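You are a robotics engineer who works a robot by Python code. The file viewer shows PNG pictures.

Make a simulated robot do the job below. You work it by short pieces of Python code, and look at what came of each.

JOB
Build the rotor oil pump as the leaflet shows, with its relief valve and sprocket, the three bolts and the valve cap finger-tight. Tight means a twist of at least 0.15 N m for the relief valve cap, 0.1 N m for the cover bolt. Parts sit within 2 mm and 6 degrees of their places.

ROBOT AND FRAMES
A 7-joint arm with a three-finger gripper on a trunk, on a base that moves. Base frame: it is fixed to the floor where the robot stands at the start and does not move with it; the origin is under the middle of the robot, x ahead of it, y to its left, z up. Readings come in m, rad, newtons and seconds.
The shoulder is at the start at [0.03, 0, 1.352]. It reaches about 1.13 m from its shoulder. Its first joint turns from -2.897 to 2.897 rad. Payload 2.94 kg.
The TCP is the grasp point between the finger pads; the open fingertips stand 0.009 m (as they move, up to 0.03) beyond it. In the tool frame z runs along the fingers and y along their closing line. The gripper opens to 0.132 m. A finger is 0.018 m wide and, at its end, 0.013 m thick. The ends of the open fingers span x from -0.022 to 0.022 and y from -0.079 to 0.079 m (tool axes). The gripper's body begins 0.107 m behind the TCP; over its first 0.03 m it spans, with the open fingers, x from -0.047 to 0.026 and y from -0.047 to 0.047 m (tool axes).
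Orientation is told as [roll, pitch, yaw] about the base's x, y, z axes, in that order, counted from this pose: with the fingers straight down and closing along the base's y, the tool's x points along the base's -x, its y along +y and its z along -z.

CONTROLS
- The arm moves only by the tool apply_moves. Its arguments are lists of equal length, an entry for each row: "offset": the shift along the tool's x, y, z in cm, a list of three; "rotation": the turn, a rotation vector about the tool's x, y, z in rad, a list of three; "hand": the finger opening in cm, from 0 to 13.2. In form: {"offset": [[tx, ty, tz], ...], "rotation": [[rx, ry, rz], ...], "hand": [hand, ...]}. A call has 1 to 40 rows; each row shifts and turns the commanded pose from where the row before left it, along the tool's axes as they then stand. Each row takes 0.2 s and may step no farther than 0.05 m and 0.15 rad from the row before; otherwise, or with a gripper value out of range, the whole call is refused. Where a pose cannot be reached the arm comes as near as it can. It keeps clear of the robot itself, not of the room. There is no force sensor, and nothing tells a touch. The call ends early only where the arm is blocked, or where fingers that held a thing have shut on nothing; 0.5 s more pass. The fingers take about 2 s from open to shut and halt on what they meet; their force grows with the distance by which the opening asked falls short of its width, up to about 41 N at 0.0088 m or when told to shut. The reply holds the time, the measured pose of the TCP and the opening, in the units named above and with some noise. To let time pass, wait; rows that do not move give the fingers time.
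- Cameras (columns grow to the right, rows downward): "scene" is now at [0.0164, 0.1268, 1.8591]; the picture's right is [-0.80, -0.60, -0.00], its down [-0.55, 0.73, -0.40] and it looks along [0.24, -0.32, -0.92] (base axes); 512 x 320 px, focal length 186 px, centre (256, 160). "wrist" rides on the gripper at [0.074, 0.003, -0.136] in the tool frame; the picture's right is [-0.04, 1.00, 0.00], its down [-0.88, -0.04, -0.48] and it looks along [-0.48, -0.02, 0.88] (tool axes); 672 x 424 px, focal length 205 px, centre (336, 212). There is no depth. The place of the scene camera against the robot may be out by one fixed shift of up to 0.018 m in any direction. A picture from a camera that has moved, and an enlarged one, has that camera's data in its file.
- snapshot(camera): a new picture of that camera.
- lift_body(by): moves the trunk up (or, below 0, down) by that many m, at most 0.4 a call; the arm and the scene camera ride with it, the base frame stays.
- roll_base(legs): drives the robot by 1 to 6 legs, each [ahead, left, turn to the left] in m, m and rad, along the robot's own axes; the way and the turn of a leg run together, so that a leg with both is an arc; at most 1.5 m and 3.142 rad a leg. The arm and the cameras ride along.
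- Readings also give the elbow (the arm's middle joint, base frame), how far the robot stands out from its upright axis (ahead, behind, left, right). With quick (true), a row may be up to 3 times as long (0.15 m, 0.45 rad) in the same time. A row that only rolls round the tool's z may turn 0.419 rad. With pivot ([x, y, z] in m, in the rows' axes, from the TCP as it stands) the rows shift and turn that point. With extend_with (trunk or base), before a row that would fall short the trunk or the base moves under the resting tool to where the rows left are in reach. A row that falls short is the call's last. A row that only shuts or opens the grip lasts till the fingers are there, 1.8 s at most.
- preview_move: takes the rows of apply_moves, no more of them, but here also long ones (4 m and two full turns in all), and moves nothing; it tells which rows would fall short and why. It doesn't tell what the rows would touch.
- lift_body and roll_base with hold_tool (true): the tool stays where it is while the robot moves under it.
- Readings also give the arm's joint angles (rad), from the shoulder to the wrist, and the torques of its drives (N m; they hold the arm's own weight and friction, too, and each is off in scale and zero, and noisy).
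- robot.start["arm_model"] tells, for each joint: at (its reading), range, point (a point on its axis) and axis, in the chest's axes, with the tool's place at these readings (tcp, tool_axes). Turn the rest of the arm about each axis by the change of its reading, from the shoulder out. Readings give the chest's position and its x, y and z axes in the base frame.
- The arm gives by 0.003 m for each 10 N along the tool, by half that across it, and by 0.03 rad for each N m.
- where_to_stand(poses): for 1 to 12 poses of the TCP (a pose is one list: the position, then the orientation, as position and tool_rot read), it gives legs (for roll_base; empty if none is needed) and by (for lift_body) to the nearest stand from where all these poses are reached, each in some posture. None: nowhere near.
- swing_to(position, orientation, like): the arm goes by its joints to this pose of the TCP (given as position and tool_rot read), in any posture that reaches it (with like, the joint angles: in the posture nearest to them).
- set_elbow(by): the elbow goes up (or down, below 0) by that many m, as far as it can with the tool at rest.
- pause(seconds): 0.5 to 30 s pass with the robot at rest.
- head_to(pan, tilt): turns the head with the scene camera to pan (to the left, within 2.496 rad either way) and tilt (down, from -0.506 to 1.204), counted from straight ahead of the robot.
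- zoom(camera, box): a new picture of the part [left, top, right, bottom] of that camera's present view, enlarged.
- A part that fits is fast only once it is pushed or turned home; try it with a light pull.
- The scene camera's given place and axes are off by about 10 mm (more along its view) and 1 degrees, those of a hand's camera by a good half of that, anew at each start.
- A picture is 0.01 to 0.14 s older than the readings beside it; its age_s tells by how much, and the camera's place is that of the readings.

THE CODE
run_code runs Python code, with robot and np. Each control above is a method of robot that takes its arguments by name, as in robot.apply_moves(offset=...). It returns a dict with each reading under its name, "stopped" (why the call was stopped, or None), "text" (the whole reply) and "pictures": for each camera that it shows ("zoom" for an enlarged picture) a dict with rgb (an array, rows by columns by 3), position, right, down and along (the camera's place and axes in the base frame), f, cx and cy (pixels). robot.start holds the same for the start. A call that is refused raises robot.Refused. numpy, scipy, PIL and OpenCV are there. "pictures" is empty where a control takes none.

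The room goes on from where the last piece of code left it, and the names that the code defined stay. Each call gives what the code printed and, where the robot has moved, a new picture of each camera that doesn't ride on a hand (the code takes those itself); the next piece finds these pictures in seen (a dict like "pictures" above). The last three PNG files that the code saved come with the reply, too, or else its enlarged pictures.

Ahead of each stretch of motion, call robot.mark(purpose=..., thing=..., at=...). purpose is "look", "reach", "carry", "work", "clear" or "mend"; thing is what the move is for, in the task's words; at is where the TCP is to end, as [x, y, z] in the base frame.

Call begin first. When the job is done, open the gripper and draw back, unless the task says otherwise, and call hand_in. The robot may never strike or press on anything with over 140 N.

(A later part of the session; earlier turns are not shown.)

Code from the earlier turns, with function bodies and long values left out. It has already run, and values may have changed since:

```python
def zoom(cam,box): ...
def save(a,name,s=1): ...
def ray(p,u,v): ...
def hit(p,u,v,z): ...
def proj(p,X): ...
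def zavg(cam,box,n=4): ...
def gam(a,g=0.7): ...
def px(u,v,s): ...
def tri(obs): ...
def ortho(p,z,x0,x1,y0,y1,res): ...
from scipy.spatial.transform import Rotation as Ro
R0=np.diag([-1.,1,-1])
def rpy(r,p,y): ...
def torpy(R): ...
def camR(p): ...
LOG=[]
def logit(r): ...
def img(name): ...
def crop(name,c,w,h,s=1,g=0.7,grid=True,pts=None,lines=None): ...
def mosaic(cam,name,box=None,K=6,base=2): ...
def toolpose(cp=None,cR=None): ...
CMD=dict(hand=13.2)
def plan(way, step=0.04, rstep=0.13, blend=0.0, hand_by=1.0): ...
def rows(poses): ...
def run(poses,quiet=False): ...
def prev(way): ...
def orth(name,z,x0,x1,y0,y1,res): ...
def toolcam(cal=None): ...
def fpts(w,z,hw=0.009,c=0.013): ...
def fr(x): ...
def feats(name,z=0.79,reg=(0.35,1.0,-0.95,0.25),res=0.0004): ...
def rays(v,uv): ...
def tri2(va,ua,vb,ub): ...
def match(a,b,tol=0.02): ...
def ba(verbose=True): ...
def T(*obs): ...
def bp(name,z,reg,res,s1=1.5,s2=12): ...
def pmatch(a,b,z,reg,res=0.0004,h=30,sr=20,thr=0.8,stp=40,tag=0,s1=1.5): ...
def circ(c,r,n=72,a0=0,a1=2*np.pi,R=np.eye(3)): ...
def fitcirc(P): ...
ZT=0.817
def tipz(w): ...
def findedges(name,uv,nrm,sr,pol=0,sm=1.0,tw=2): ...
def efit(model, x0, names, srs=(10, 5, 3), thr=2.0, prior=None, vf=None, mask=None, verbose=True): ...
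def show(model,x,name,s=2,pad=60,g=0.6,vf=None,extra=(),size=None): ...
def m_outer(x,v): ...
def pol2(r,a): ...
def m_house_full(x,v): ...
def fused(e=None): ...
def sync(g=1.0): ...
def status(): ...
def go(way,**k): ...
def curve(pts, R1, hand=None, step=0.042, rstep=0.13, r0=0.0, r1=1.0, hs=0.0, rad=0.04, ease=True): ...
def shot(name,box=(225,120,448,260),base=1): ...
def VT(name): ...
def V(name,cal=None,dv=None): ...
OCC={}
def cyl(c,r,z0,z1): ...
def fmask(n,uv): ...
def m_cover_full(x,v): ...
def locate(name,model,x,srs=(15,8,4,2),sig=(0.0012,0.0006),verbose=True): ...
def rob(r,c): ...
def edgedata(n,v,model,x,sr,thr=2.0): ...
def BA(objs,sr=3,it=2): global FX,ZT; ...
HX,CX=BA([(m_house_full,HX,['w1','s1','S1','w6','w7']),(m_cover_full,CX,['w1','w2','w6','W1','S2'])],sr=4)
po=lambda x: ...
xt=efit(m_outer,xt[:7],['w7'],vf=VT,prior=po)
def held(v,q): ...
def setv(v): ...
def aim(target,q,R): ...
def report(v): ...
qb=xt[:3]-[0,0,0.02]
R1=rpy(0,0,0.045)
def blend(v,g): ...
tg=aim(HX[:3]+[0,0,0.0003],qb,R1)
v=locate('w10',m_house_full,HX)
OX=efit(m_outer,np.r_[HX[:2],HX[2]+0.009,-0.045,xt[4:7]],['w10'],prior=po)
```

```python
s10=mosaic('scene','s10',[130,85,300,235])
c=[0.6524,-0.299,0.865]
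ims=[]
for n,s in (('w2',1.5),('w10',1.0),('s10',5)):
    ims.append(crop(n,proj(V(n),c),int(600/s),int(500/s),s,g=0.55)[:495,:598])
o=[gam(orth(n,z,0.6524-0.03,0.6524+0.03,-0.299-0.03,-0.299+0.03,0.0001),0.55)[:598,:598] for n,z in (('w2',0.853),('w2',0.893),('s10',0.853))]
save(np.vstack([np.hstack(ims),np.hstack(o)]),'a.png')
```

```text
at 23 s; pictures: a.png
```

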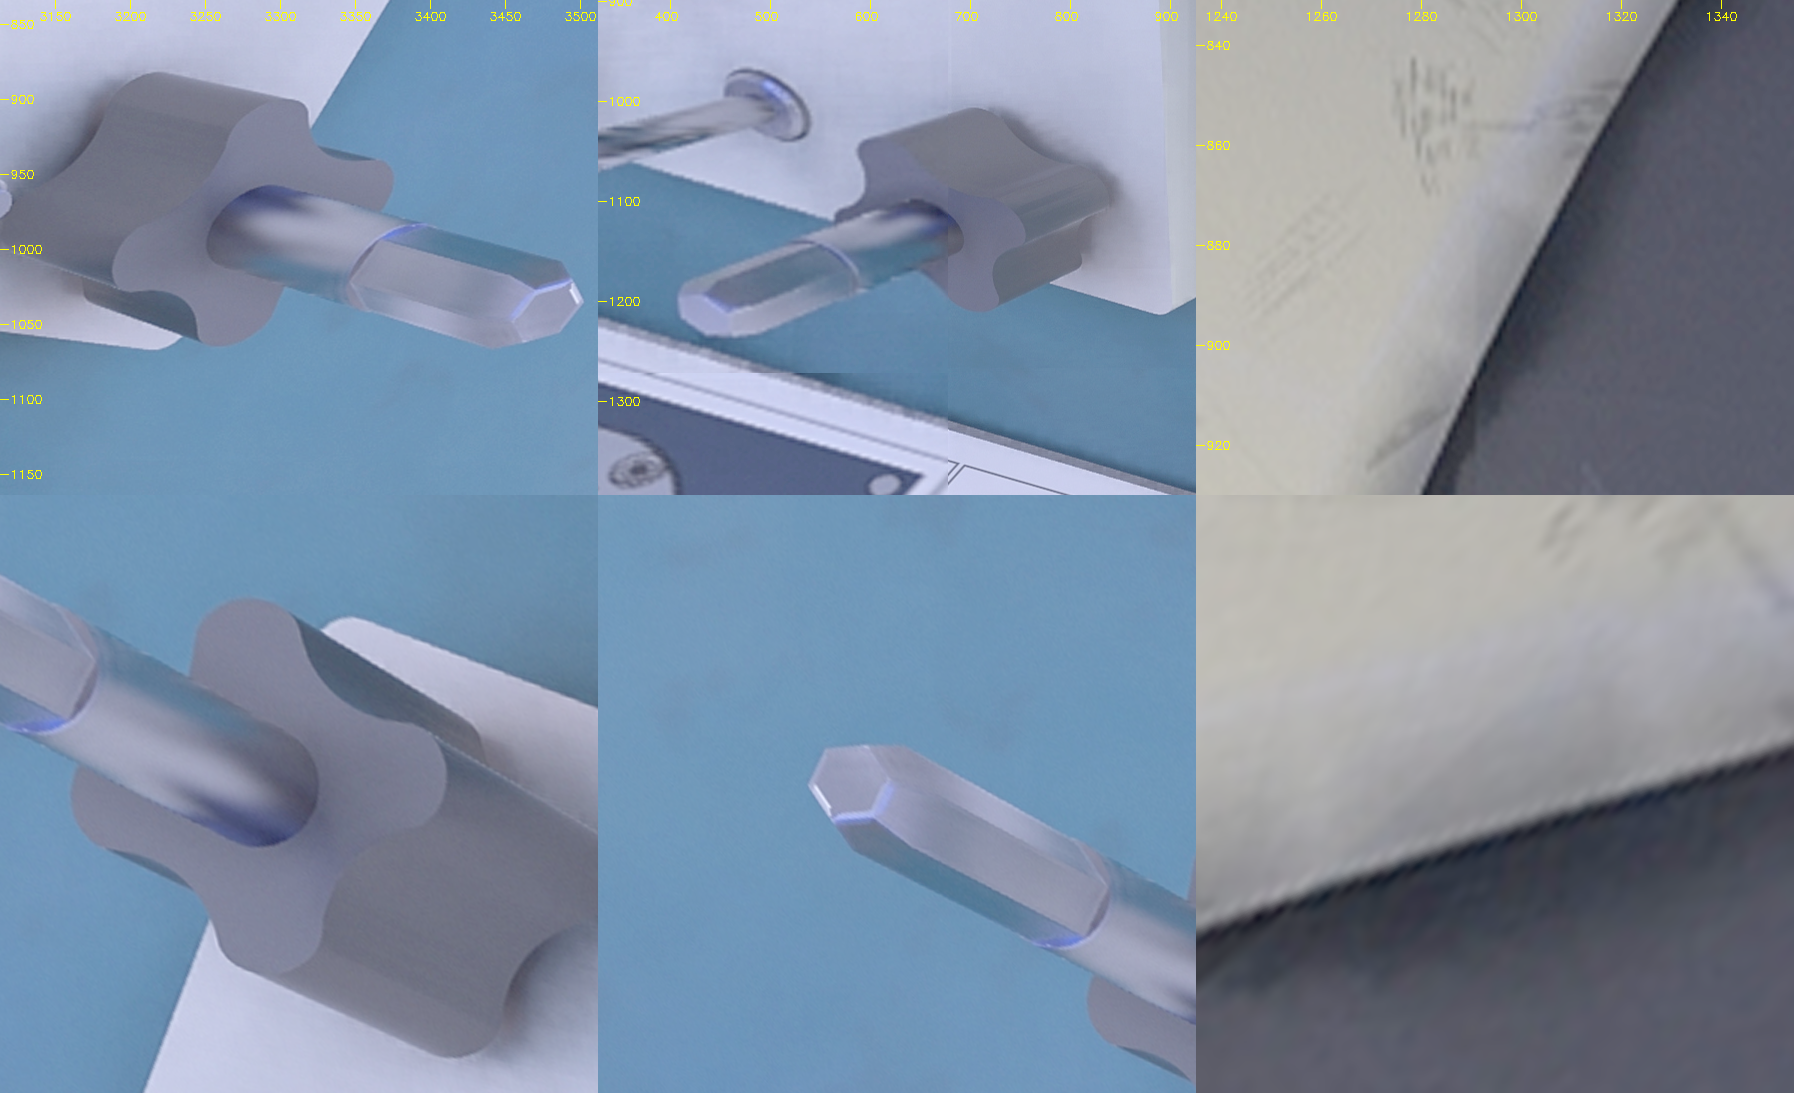

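```python
X,e=T(('w2',3477,1040),('w10',442,1215));print(X,e)
print(T(('w2',*proj(V('w2'),[0.6524+0.03-0.0291,-0.299+0.03-0.0258,0.853])),('w10',660,1128)))
setv(V('w10'))
robot.mark(purpose='reach',thing='inner rotor',at=[float(X[0]),float(X[1]),0.942])
r=run(curve([[0.64,-0.2,0.965],[X[0],X[1],0.942]],rpy(0,0,0.58),hand=4.6))
shot('w11',(112,0,448,282),base=2)
save(crop('w11',(1800,900),2400,1600,0.6),'a.png')
v=V('w6');save(crop('w6',(2035,1725),240,220,4),'b.png')
```

```text
[ 0.65114 -0.29874  0.89686] [0.00024 0.00024]
(array([ 0.65101, -0.29923,  0.85757]), array([0.00007, 0.00007]))
t 26.4 p [ 0.65053 -0.29701  0.94254] rpy [-0.00073 -0.00104  0.58573] w 0.0457 | err mm [-0.61  1.72  0.54] mrad [-0.  -1.3  5.7] | q7 -0.92 tq [-0.69, -19.04, -27.68, -4.2, 0.18, -0.11, -0.06]
at 26 s; pictures: scene, a.png, b.png
```

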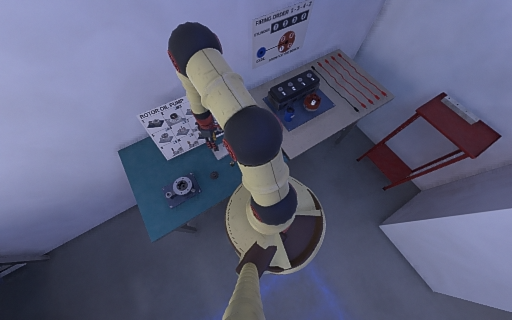

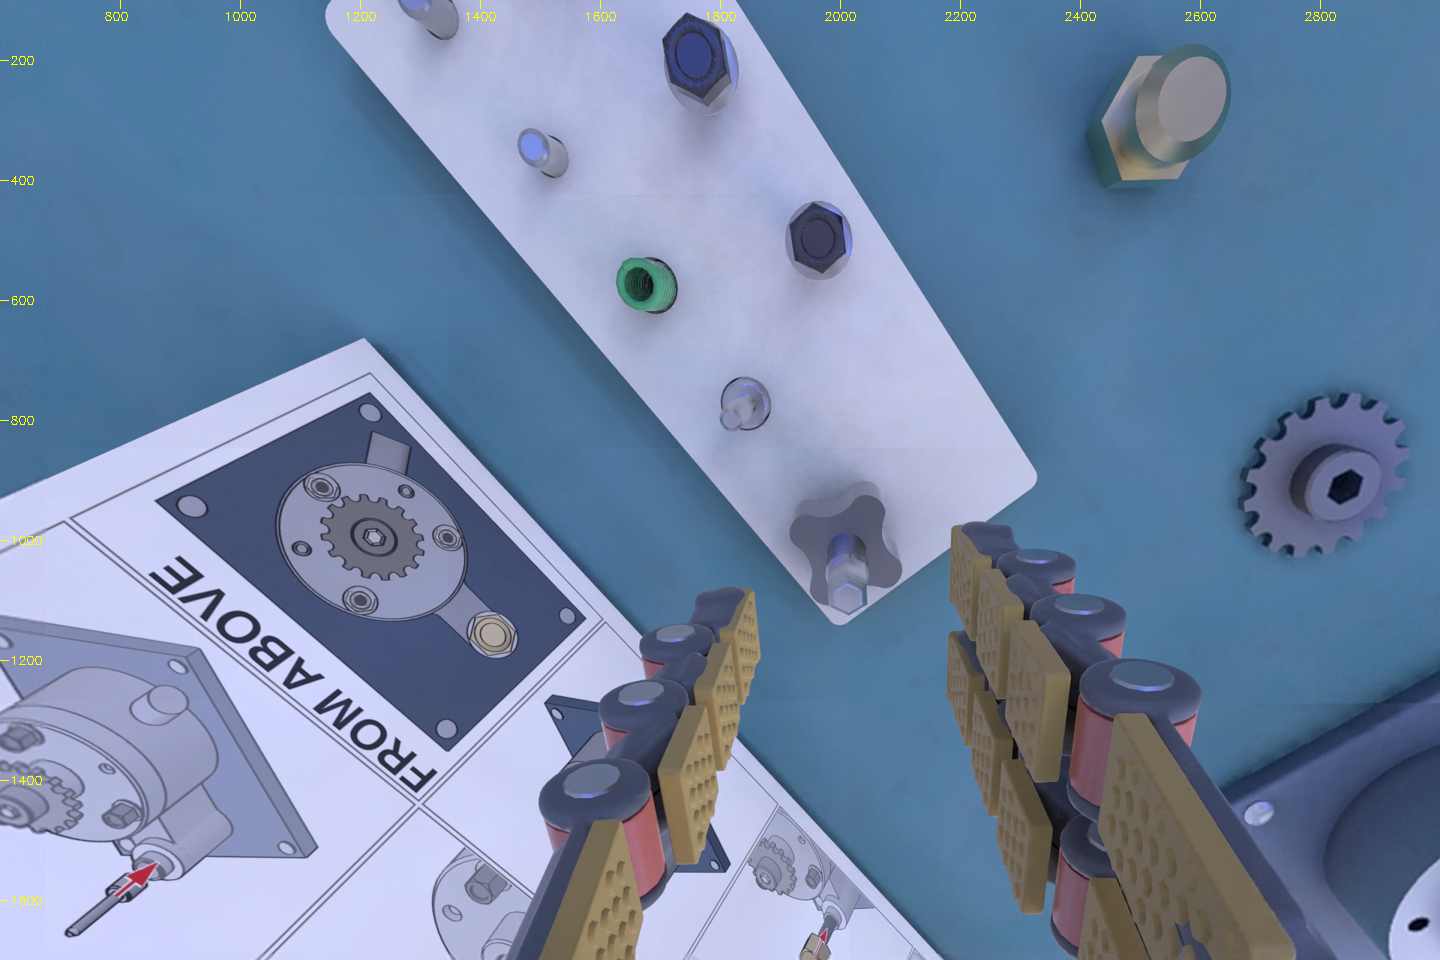

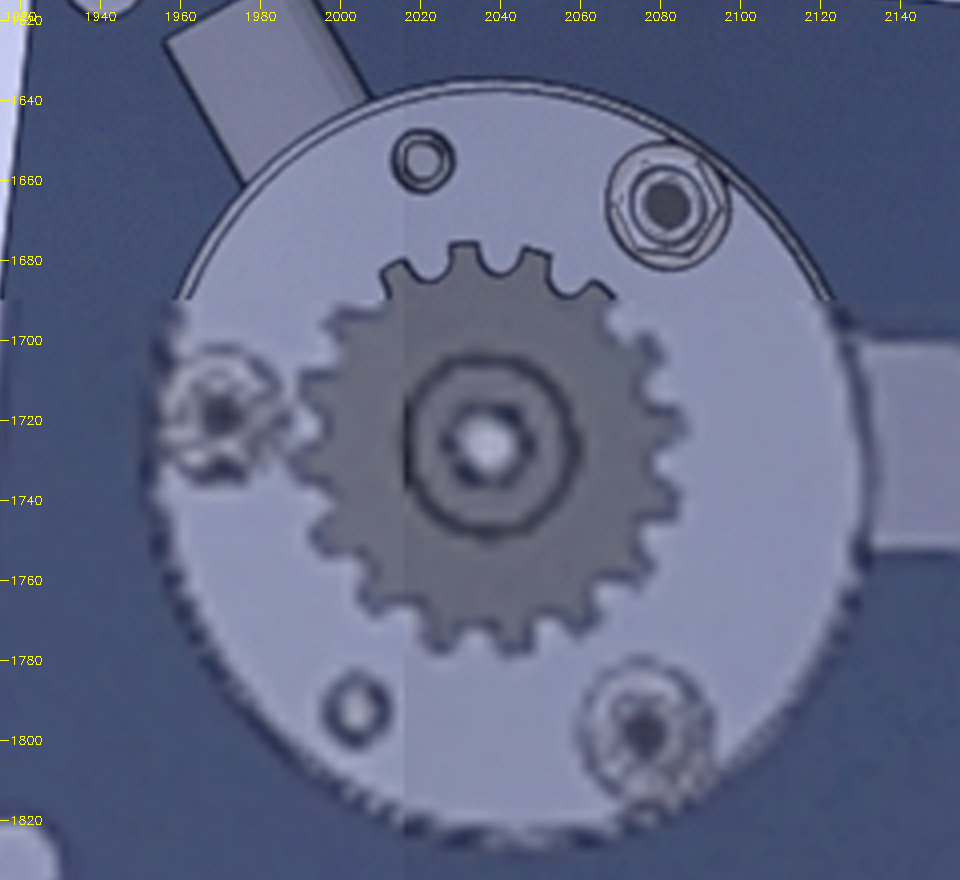

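```python
def line(a,b,n): return np.linspace(a,b,n)
def m_rack(x,v):
    c=np.array([x[0],x[1],x[2]]);u=pol2(x[4],x[3]);w=pol2(x[5],x[3]+np.pi/2);C=[c+u-w,c+u+w,c-u+w,c-u-w];o=[]
    for i in range(4):
        a,b=C[i],C[(i+1)%4];d=(b-a)/np.linalg.norm(b-a);o.append((line(a+d*0.008,b-d*0.008,40 if i%2==0 else 20),-1))
    return o
for n in('w10','w11'):
    feats(n,0.825)
    for b in('w1','w2','w6','w10'):
        if b!=n: print(match(n,b,0.003),end=' ')
for a,b in (('w11','w2'),('w11','w6'),('w11','w10'),('w10','w6')): pmatch(a,b,ZT,(0.35,0.9,-0.75,0.25),s1=2.5,thr=0.8,sr=8)
v=V('w2');cs=[hit(v,*u,ZT+0.016) for u in ((2515,548),(2403,965),(3455,690))];print(cs)
u=cs[1]-cs[0];w=cs[2]-cs[0]
RX=efit(m_rack,np.r_[(cs[1]+cs[2])/2,np.arctan2(-w[0],w[1]),np.linalg.norm(u)/2,np.linalg.norm(w)/2],['w2','w11','w10','w1'],mask=fmask,srs=(8,4))
def m_inner(x,v):
    c=x[:3];a=x[3];Rl,e,rl=0.02454,0.0034,x[4];t=np.linspace(0,2*np.pi,160)
    z=Rl*np.exp(1j*t)+e*np.exp(5j*t);dz=Rl*np.exp(1j*t)+5*e*np.exp(5j*t);z=(z-rl*dz/abs(dz))*np.exp(1j*a)
    R=Ro.from_rotvec([x[5],x[6],0]).as_matrix() if len(x)>5 else np.eye(3)
    return [(np.c_[z.real,z.imag,0*t]@R.T+c,0)]
def m_house(x,v): return m_house_full(np.r_[x[:4],HX[4:12],x[4:8],HX[16:]],v)
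def m_cover(x,v): return m_cover_full(np.r_[x[:4],CX[4:]],v)
h,c,RX=BA([(m_house,np.r_[HX[:4],HX[12:16]],['w1','s1','S1','w6','w7','w10']),(m_cover,CX[:4],['w1','w2','w6','W1','S2']),(m_rack,RX,['w2','w11','w10','w1'])],sr=4)
HX[:4]=h[:4];HX[12:16]=h[4:];CX[:4]=c
IX=efit(m_inner,[0.651,-0.299,0.8575,0.06,0.0094],['w11','w2','w10'],srs=(8,4,2),thr=1.2)
save(np.hstack([show(m_inner,IX,n,s=3,size=(280,300)) for n in('w11','w2')]),'a.png')
```

```text
1 0 4 9 7 65 5 w11 w2 22 e [0.52257 0.65758 0.84209] z [0.81598 0.8164  0.81811]
w11 w6 43 e [0.1766  0.35222 0.54312] z [0.81721 0.81779 0.82048]
w11 w10 35 e [0.04643 0.24473 0.44807] z [0.81714 0.81759 0.81802]
w10 w6 50 e [-0.01057  0.14962  0.35603] z [0.81721 0.8174  0.81754]
[array([ 0.53045, -0.44731,  0.83319]), array([ 0.60885, -0.47674,  0.83319]), array([ 0.60396, -0.25436,  0.83319])]
fit [ 0.60635 -0.36548  0.83356 -0.36253  0.04206  0.1039 ] n 323 med px 0.46 in 0.77
cal [  1.41179  13.86082  -0.87176  -3.2306    6.48043   5.01524  26.74968   9.16243  12.8876   -0.54542   3.01345  13.92349  -4.11505  11.43051
  -9.93146  -0.093   817.2062    0.65541   0.46892] 
sd [0.56532 0.55303 0.52161 0.10829 0.10588 0.48093 0.22714 0.05106 0.0658  0.35408 1.09025 1.16655 1.04773 1.19917 1.08807 0.81352 0.49608 0.02528
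 0.02823]
S1 [ 0.04  0.02  0.   -0.32  0.09  0.25]
S2 [-0.06  0.04  0.04  0.08  0.1  -0.07]
W1 [-0.31  0.14 -0.67 -0.58  0.26 -0.13]
s1 [-0.02 -0.03 -0.05  0.23 -0.22 -0.18]
w1 [ 0.3   0.95 -1.42  0.37 -0.4  -0.03]
w10 [ 0.91 -1.22  0.85  0.22 -0.26 -0.38]
w11 [ 0.63 -0.1  -0.97  0.13 -0.47 -0.  ]
w2 [ 0.04 -0.13  1.84 -0.1   0.31  0.12]
w3 [ 0.18  0.38 -0.04  0.13  0.02 -0.04]
w6 [-0.45  0.35  0.53  0.16 -0.08  0.63]
w7 [-0.44 -0.08 -0.45 -0.32  0.63 -0.18]
[  632.04   -10.75   873.19 -1933.58   -81.99    -8.29     6.72     7.01] 
 sd [0.36 0.25 0.49 0.69 0.35 0.72 1.39 0.09]
[ 435.97 -474.21  833.3  2516.44] 
 sd [0.32 0.23 0.49 0.67]
[ 606.68 -364.93  833.23 -363.08   41.97  103.95] 
 sd [0.31 0.23 0.49 0.6  0.02 0.04]
fit [ 0.65124 -0.29838  0.85717  0.07402  0.00941] n 458 med px 0.21 in 0.90
at 26 s; pictures: a.png
```

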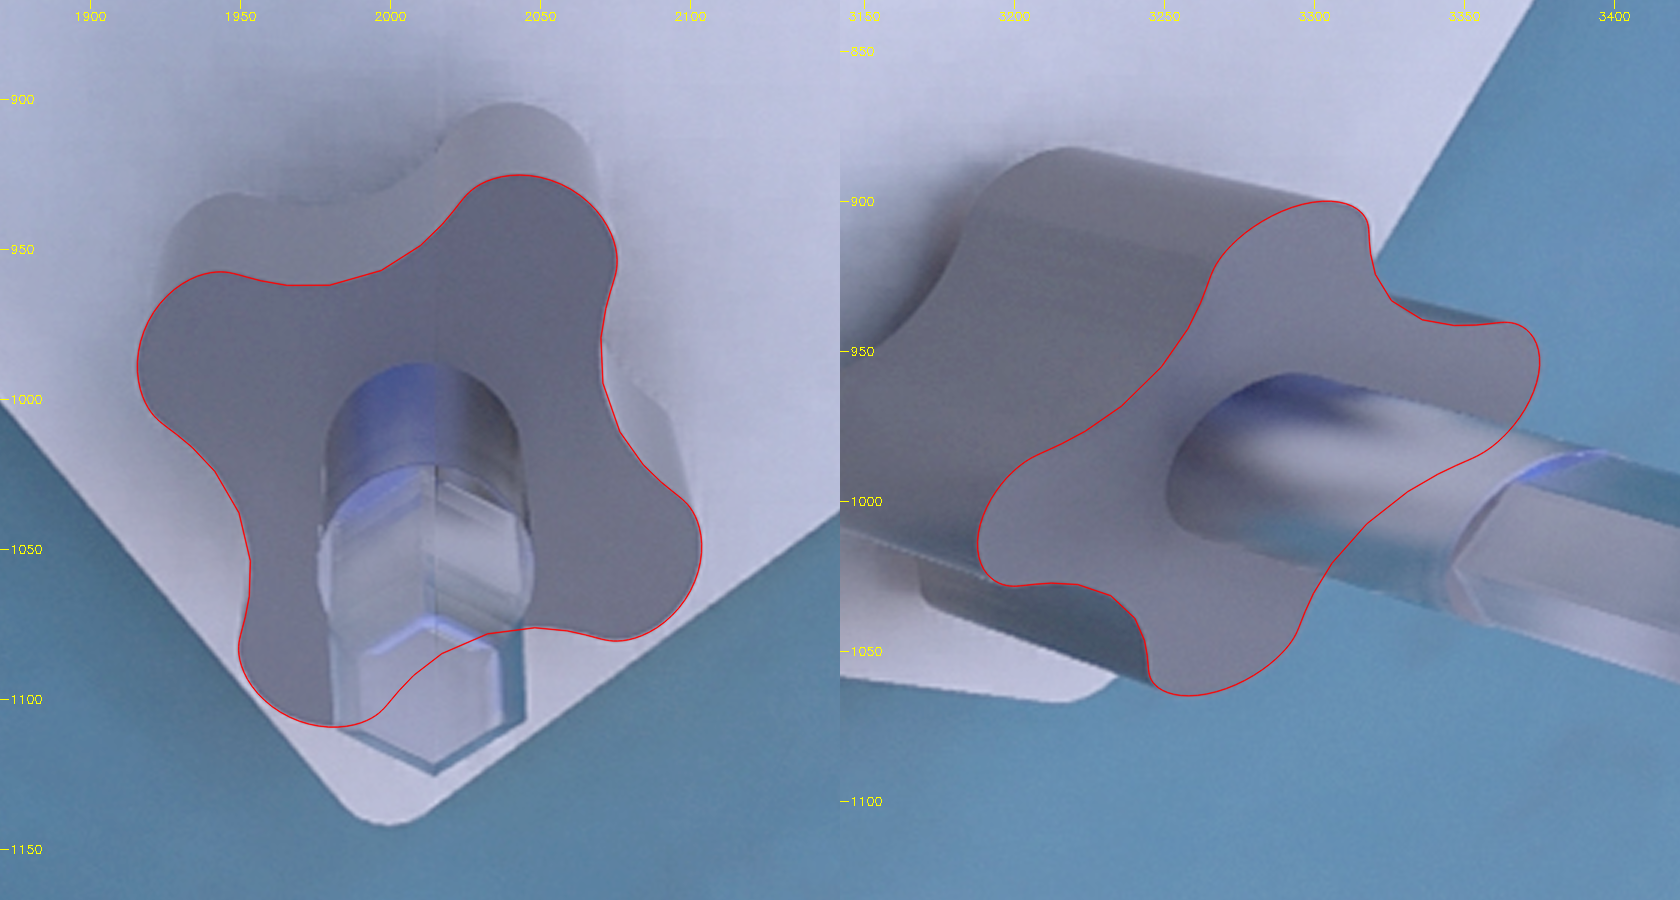

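```python
blend(V('w11'),0.7)
R1=rpy(0,0,IX[3]+np.pi/6)
tg=aim([IX[0],IX[1],0.9058],[0,0.0006,0],R1)
robot.mark(purpose='reach',thing='inner rotor',at=list(map(float,tg)))
r=run(curve([tg],R1,hand=2.0,step=0.012))
shot('w12',(170,0,504,260));v=locate('w12',m_rack,RX);report(v)
efit(m_inner,IX,['w12'],mask=fmask,prior=lambda x:[(x[2]-IX[2])/1e-5])
print('part in tool',R0@v['tR'].T@(np.r_[IX[:2],0.887]-v['tp'])*1e3)
save(crop('w12',(2016,1100),900,700,1.5),'a.png')
```

```text
t 27.7 p [ 0.65189 -0.2987   0.90616] rpy [0.00311 0.00033 0.59407] w 0.0196 | err mm [0.31 0.18 0.36] mrad [ 2.4  2.  -3.5] | q7 -0.934 tq [-0.31, -19.66, -27.37, -4.22, 0.19, -0.1, -0.07] 
locate w12 mrad [-0.   0.2 -0.6] mm [-0.56 -0.07  0.15] n 67 med px 0.09
vis p [ 0.65133 -0.29876  0.90631] rpy [0.00317 0.0005  0.59346] vs cmd mm [-0.24  0.11  0.51] mrad [ 2.3  2.2 -4.2]
fit [ 0.65119 -0.29836  0.85717  0.07278  0.00943] n 66 med px 0.09 in 0.86
part in tool [  0.14599   0.30979 -19.30677]
at 28 s; pictures: scene, a.png
```

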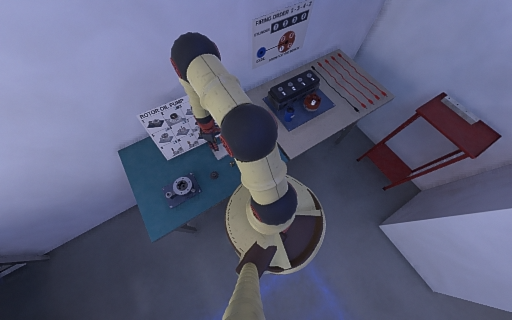

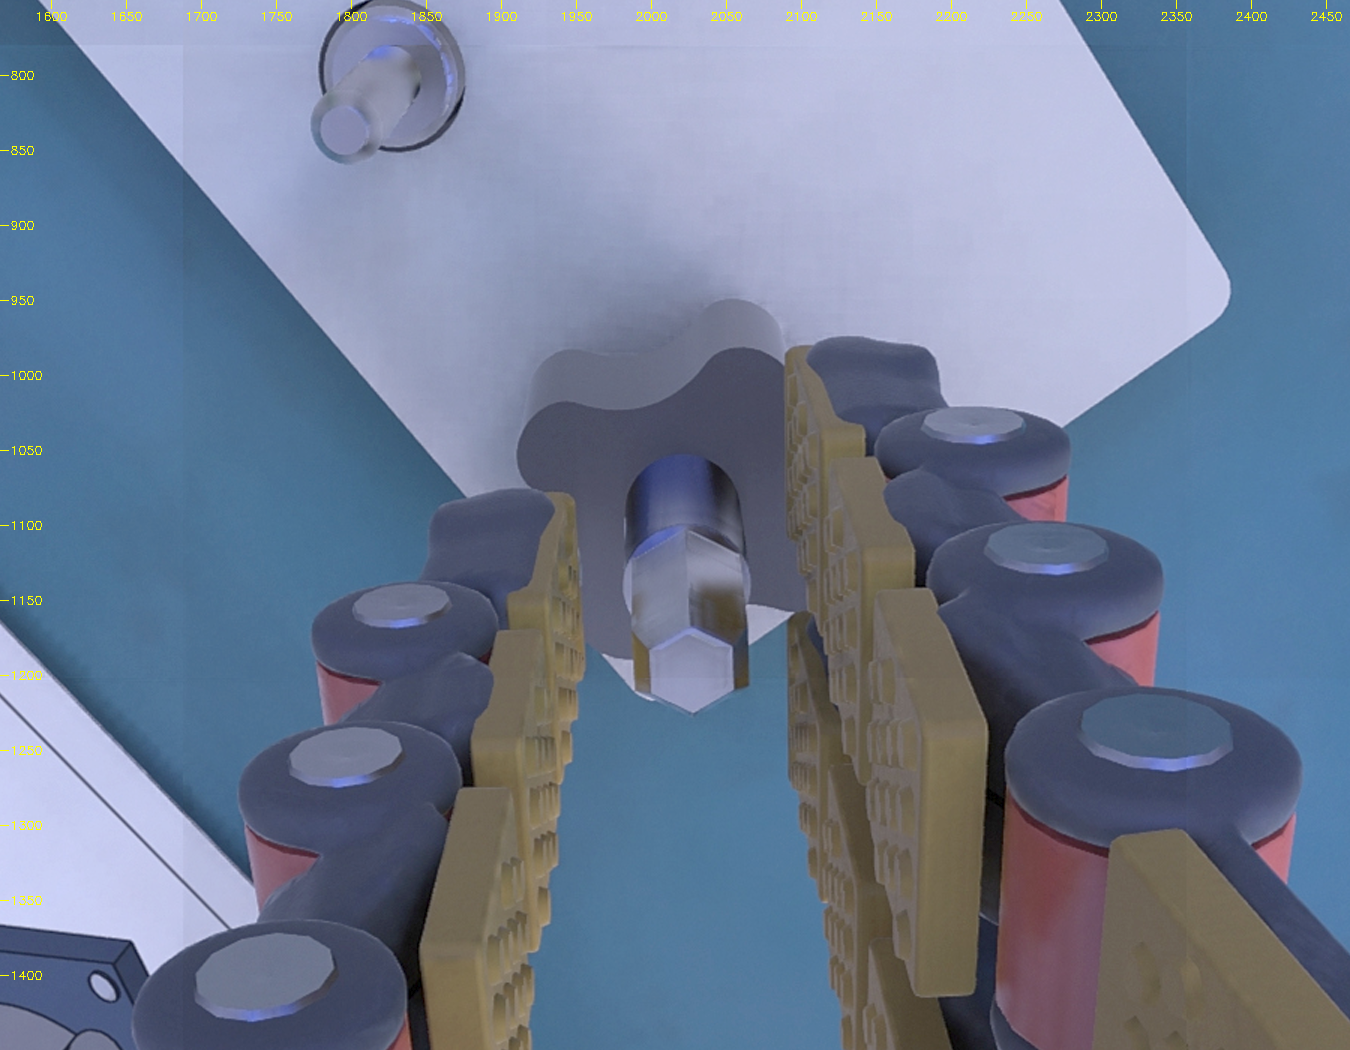

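```python
r=go([(CMD['p'],None,0.25)])
shot('w13',(170,0,504,260));v=locate('w13',m_rack,RX);report(v)
x=efit(m_inner,IX,['w13'],mask=fmask,prior=lambda x:[(x[2]-IX[2])/1e-5,(x[4]-IX[4])/1e-6])
print('part in tool',R0@v['tR'].T@(x[:3]-v['tp'])*1e3)
save(show(m_inner,x,'w13',s=2.2,size=(560,500)),'a.png')
```

```text
t 28.7 p [ 0.65136 -0.29784  0.90633] rpy [0.00322 0.00188 0.60029] w 0.0107 | err mm [-0.22  1.03  0.53] mrad [1.6 3.4 2.7] | q7 -0.942 tq [-0.23, -19.57, -27.23, -3.81, 0.15, 0.02, -0.08] 
locate w13 mrad [-0.2 -0.3  0.9] mm [ 0.68 -0.74 -0.66] n 66 med px 0.14
vis p [ 0.65204 -0.29859  0.90567] rpy [0.00293 0.00174 0.60116] vs cmd mm [ 0.46  0.29 -0.13] mrad [1.4 3.1 3.5]
fit [ 0.6512  -0.29845  0.85717  0.08477  0.00941] n 51 med px 0.09 in 0.82
part in tool [ -0.52952   0.4492  -48.50164]
at 29 s; pictures: scene, a.png
```

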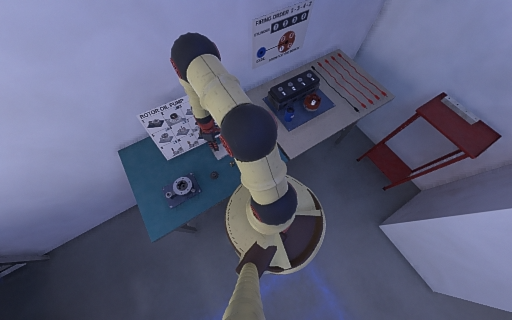

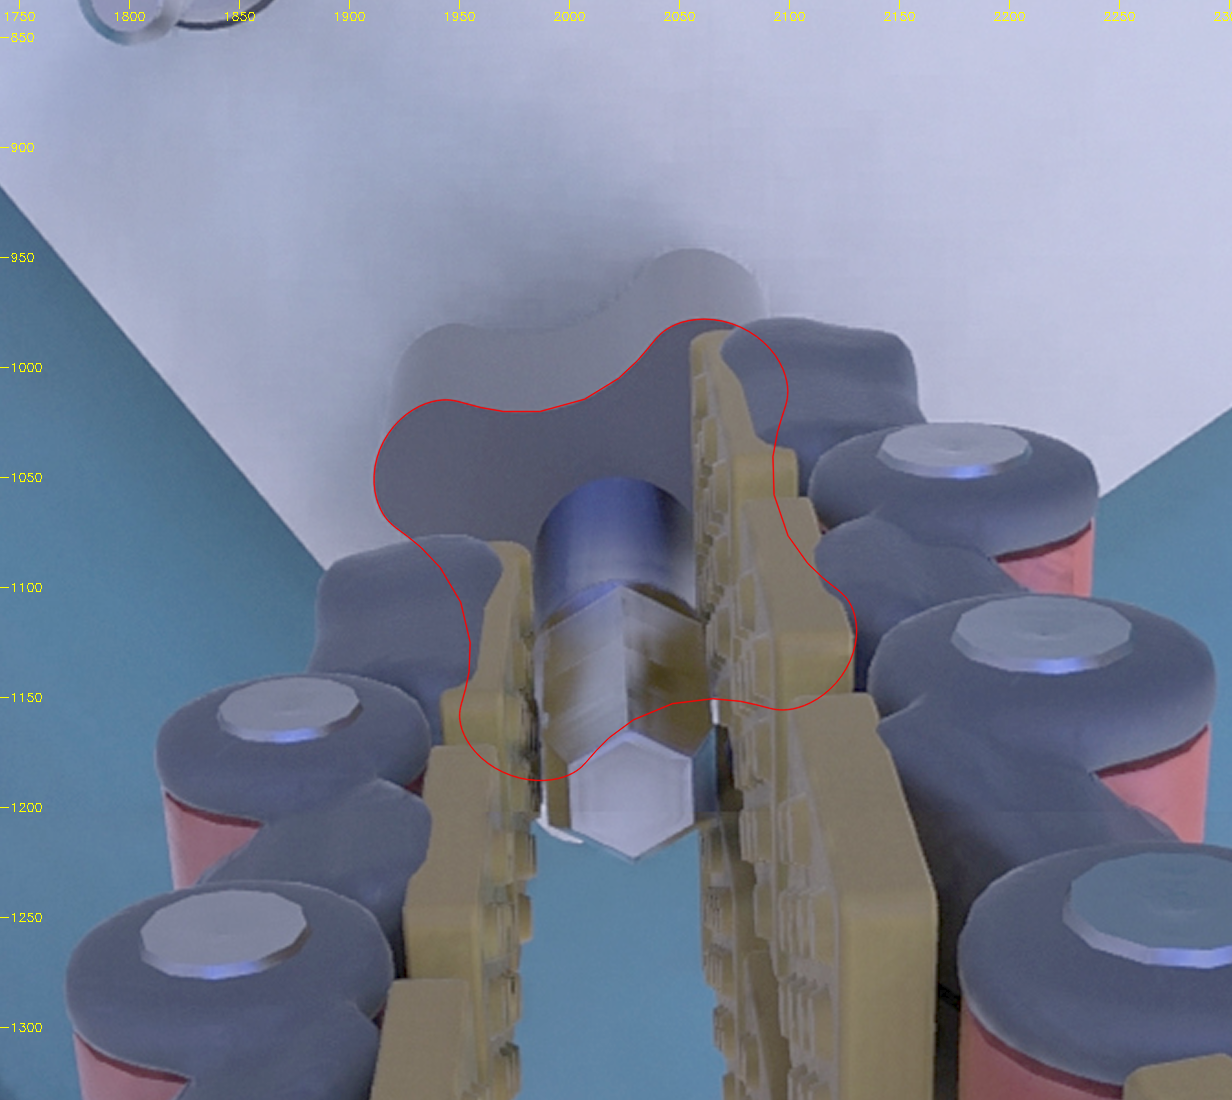

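```python
def zof(name,c,u):
    v=V(name);zs=np.linspace(0.81,0.95,1401);uv=proj(v,np.c_[np.full(1401,c[0]),np.full(1401,c[1]),zs]);d=np.linalg.norm(uv-u,axis=1);return round(zs[d.argmin()],4),round(d.min(),1)
fw=pol2(1,0.6)
print('round base',zof('w13',x[:3]-fw*0.0055,(2023,1049.5)),'hex base',zof('w13',x[:3]-fw*0.0055,(2024,1099.5)),'taper',zof('w13',x[:3]-fw*0.0055,(2026,1160)),'top',zof('w13',x[:3],(2028,1196)))
vt=VT('w13')
for u,xx in (((1982,1080),-0.00916),((2055,984),-0.02205)):
    d=ray(vt,*u);print(vt['position']+d*(xx-vt['position'][0])/d[0])
for u in ((1989,1170),(2066,1170),(1985,1085),(2058,1085)): print(hit(vt,*u,-0.02 if u[1]>1100 else -0.0485))
save(crop('w13',(2026,1140),200,220,6,g=0.6),'a.png')
```

```text
round base (np.float64(0.8553), np.float64(2.1)) hex base (np.float64(0.8776), np.float64(0.2)) taper (np.float64(0.8991), np.float64(1.3)) top (np.float64(0.8978), np.float64(0.4))
[-0.00916 -0.00516 -0.0281 ]
[-0.02205  0.00524 -0.02844]
[ 0.00087 -0.00461 -0.02   ]
[ 0.00132  0.00589 -0.02   ]
[-0.00115 -0.00536 -0.0485 ]
[-0.00068  0.00602 -0.0485 ]
at 29 s; pictures: a.png
```

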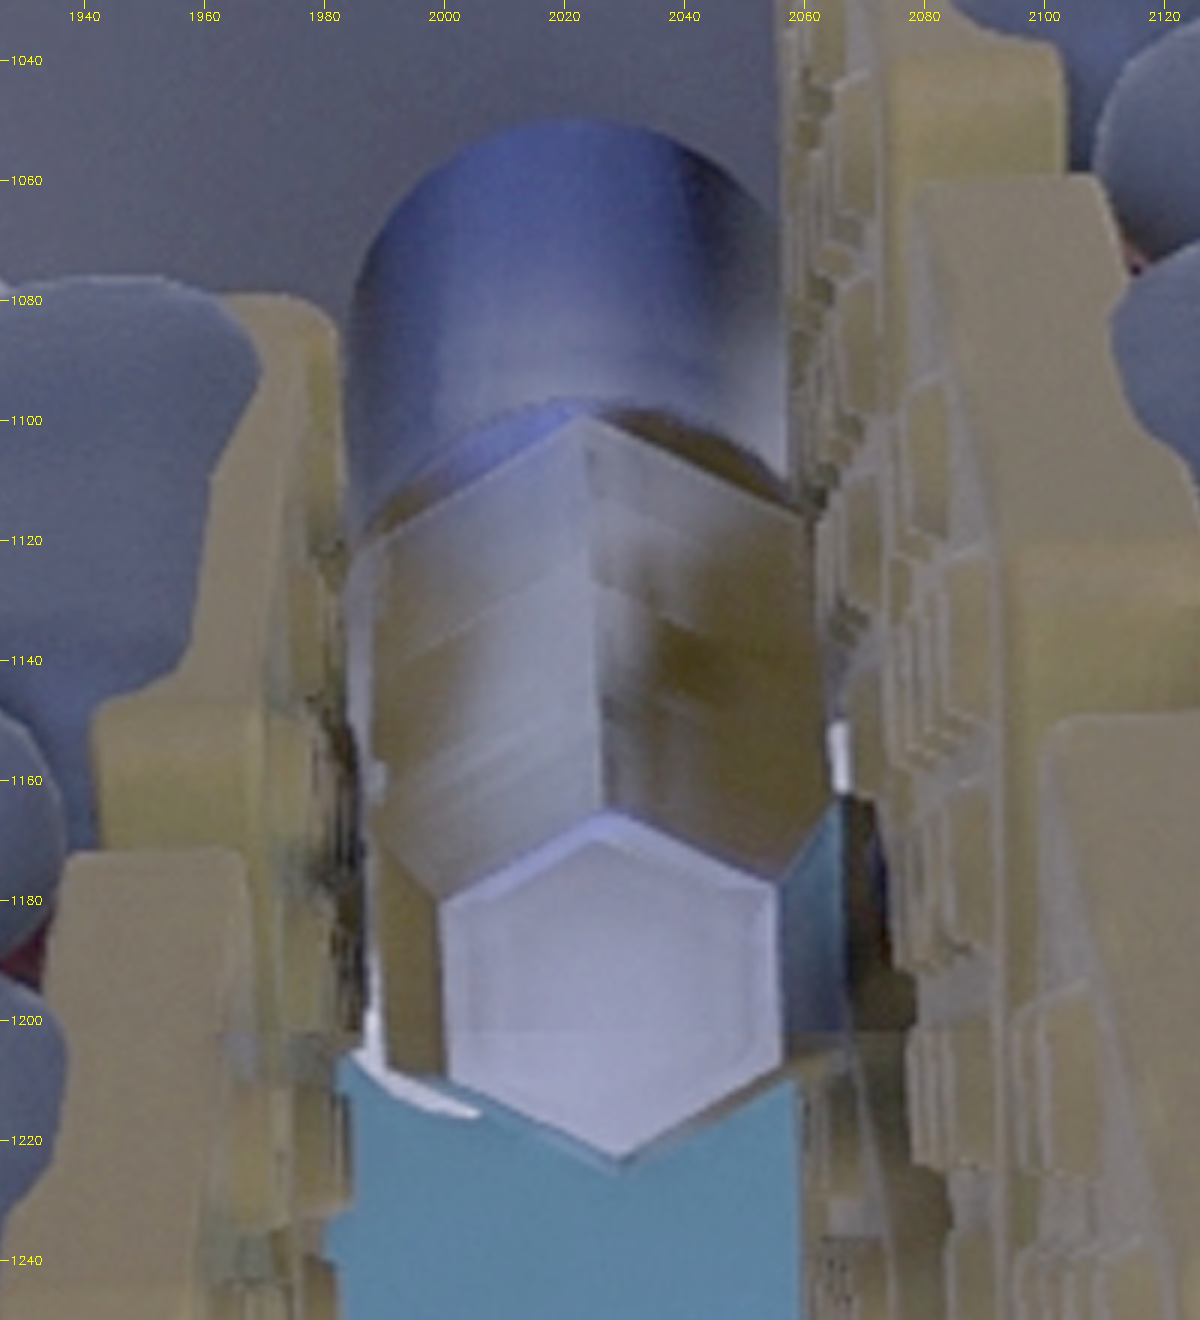

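```python
blend(v,0.4)
robot.mark(purpose='carry',thing='inner rotor',at=[0.631,-0.014,0.96])
r=run(curve([CMD['p']+[0,0,0.03],CMD['p']+[-0.005,0.03,0.05]],None,step=0.012,rad=0.01))
shot('w14',(170,0,504,260));v=locate('w14',m_rack,RX);report(v)
pi=lambda x:[(x[2]+0.0485)/1e-5,(x[4]-IX[4])/1e-6]
for n in('w13','w14'): it=efit(m_inner,[-0.0005,0.00045,-0.0485,-0.516,IX[4]],[n],mask=fmask,vf=VT,prior=pi)
save(show(m_inner,it,'w14',s=2.2,size=(560,500),vf=VT),'a.png')
z=zoom('scene',[180,115,265,168]);save(gam(z['rgb']),'b.png',2.5)
```

```text
t 31.1 p [ 0.64773 -0.26834  0.95646] rpy [0.00473 0.00256 0.60205] w 0.0107 | err mm [0.97 0.42 0.72] mrad [1.9 3.6 3. ] | q7 -0.887 tq [0.24, -18.23, -28.74, -4.86, 0.33, 0.12, -0.12] 
locate w14 mrad [ 0.2 -0.2 -0.1] mm [ 0.25  0.13 -0.21] n 87 med px 0.04
vis p [ 0.64798 -0.26821  0.95625] rpy [0.00482 0.00232 0.60199] vs cmd mm [1.22 0.55 0.51] mrad [2.1 3.4 3. ]
fit [-0.00053  0.00045 -0.0485  -0.51581  0.00941] n 51 med px 0.09 in 0.82
fit [-0.00053  0.00044 -0.0485  -0.51164  0.00941] n 52 med px 0.10 in 0.79
at 31 s; pictures: scene, a.png, b.png
```

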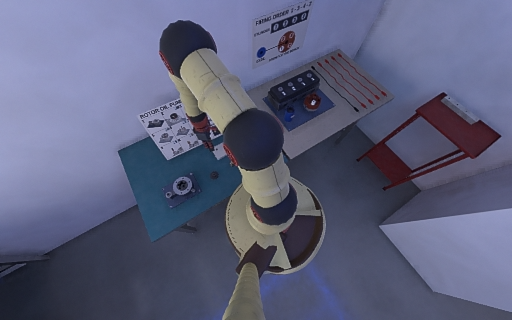

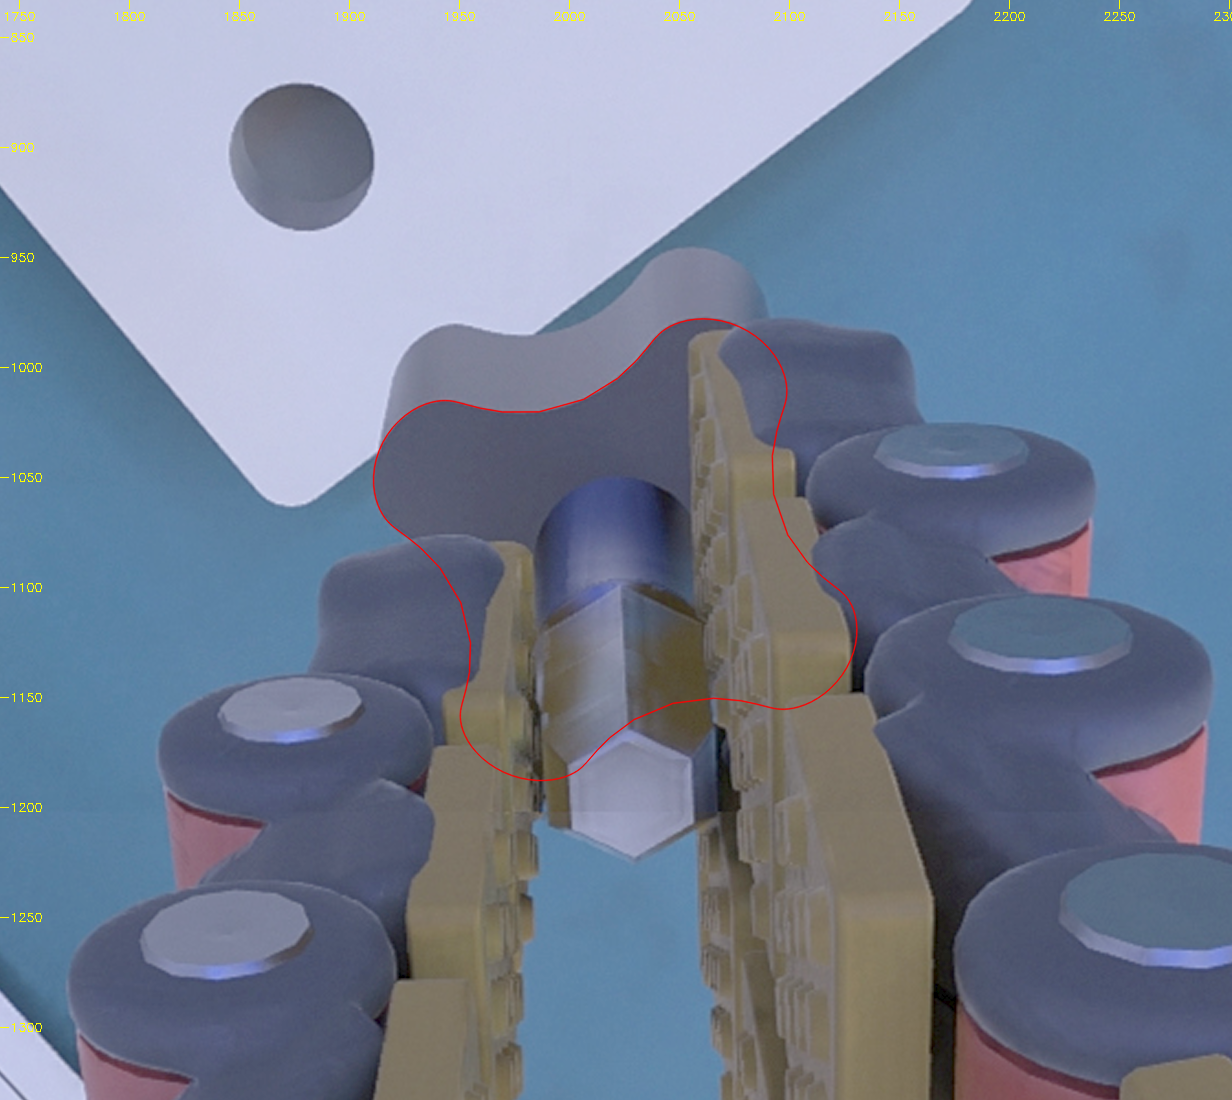

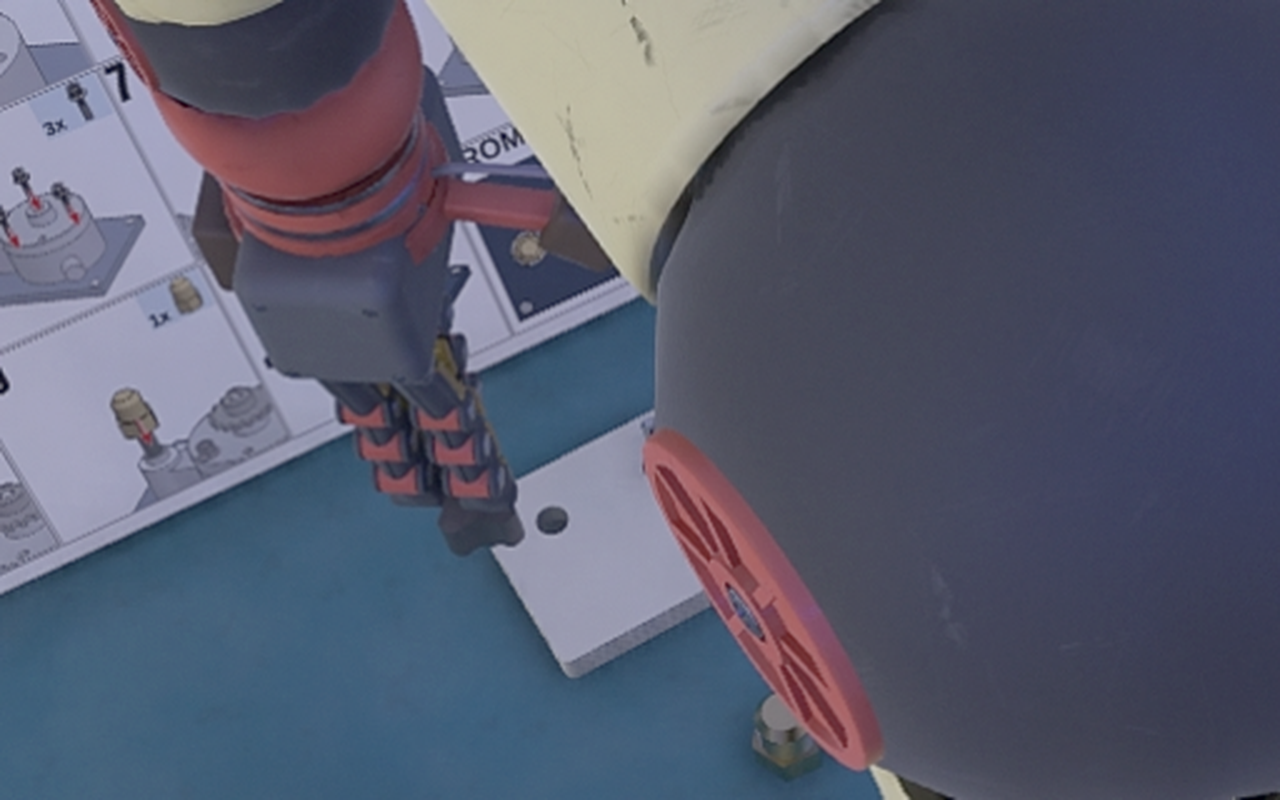

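```python
def m_hole(x,v):
    d=x[:2]-v['position'][:2];a=np.arctan2(d[1],d[0])
    return [(circ([x[0],x[1],x[4]],x[2],40),1),(circ([x[0],x[1],x[4]-x[3]],x[2],20,a-1.0,a+1.0),0)]
hh=efit(m_hole,[IX[0],IX[1],0.0062,0.012,RX[2]],['w14'],srs=(4,3,2),thr=0.8,prior=lambda x:[(x[4]-RX[2])/1e-6])
DH={k:HX[:3]+pol2(0.04,HX[3]+HX[i]) for k,i in(('A',9),('B',10))}
v=locate('w8',m_house_full,HX)
hd=efit(m_hole,[*DH['B'][:2],0.0042,0.012,HX[2]],['w8'],srs=(4,3,2),thr=0.8,prior=lambda x:[(x[4]-HX[2])/1e-6])
save(np.hstack([show(m_hole,hh,'w14',s=6,size=(100,100)),show(m_hole,hd,'w8',s=6,size=(100,100))]),'b.png')
OX=efit(m_outer,OX,['w10'],prior=po)
SH=HX[:3]+pol2(0.0034,HX[3])
ai=HX[3]+np.pi/2+(OX[3]-(HX[3]+0.6*np.pi))*1.25
R1=rpy(0.003,0.0015,ai+0.514);print(torpy(R1))
qi=np.array([-0.00053,0.00045,-0.0485]);blend(V('w14'),0.5)
tg=aim(SH+[0,0,0.009+0.02+0.004],qi,R1)
robot.mark(purpose='carry',thing='inner rotor',at=list(map(float,tg)))
r=run(curve([[0.64,-0.2,0.985],[tg[0],tg[1],0.985],tg],R1,r1=0.85,rad=0.02))
shot('w15');OCC['w15']=[proj(V('w15'),cyl(HX,0.0305,HX[2]-0.001,HX[2]+0.01))]
v=locate('w15',m_house_full,HX);report(v)
it=efit(m_inner,it,['w15'],mask=lambda n,uv:fmask('w14',uv),vf=VT,prior=pi)
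print('bottom - mouth',(held(v,it[:3]-[0,0,0.02])-SH-[0,0,0.009])*1e3,'phase',torpy(v['tR'])[2]+it[3]-ai)
save(show(m_house_full,HX,'w15',s=1.8,pad=20),'a.png')
```

```text
fit [ 0.65122 -0.29843  0.00669  0.01183  0.83323] n 60 med px 0.05 in 0.98
locate w8 mrad [ 0.   0.1 -0.3] mm [-0.25  0.12 -0.02] n 156 med px 0.16
fit [ 0.59202 -0.01162  0.00412  0.01169  0.87319] n 61 med px 0.05 in 0.93
fit [ 0.63194 -0.01057  0.88235 -0.04527  0.0229   0.02455  0.00911] n 171 med px 0.13 in 0.95
[0.003   0.0015  0.15541]
t 34.3 p [ 0.63143 -0.014    0.95276] rpy [0.002   0.00132 0.15305] w 0.0107 | err mm [-0.09  0.43 -1.93] mrad [-1.  -0.3 -2.4] | q7 0.086 tq [0.17, -17.63, -28.0, -4.48, 0.18, 0.08, -0.08] 
locate w15 mrad [ 0.2 -0.  -0.8] mm [ 0.13 -0.22  0.71] n 161 med px 0.21
vis p [ 0.63156 -0.01421  0.95347] rpy [0.00215 0.00124 0.1522 ] vs cmd mm [ 0.04  0.21 -1.21] mrad [-0.8 -0.4 -3.2]
fit [-0.00056  0.00047 -0.0485  -0.50842  0.00941] n 53 med px 0.13 in 0.79
bottom - mouth [0.00104 0.22681 2.78729] phase 0.0023785118851814557
at 34 s; pictures: scene, b.png, a.png
```

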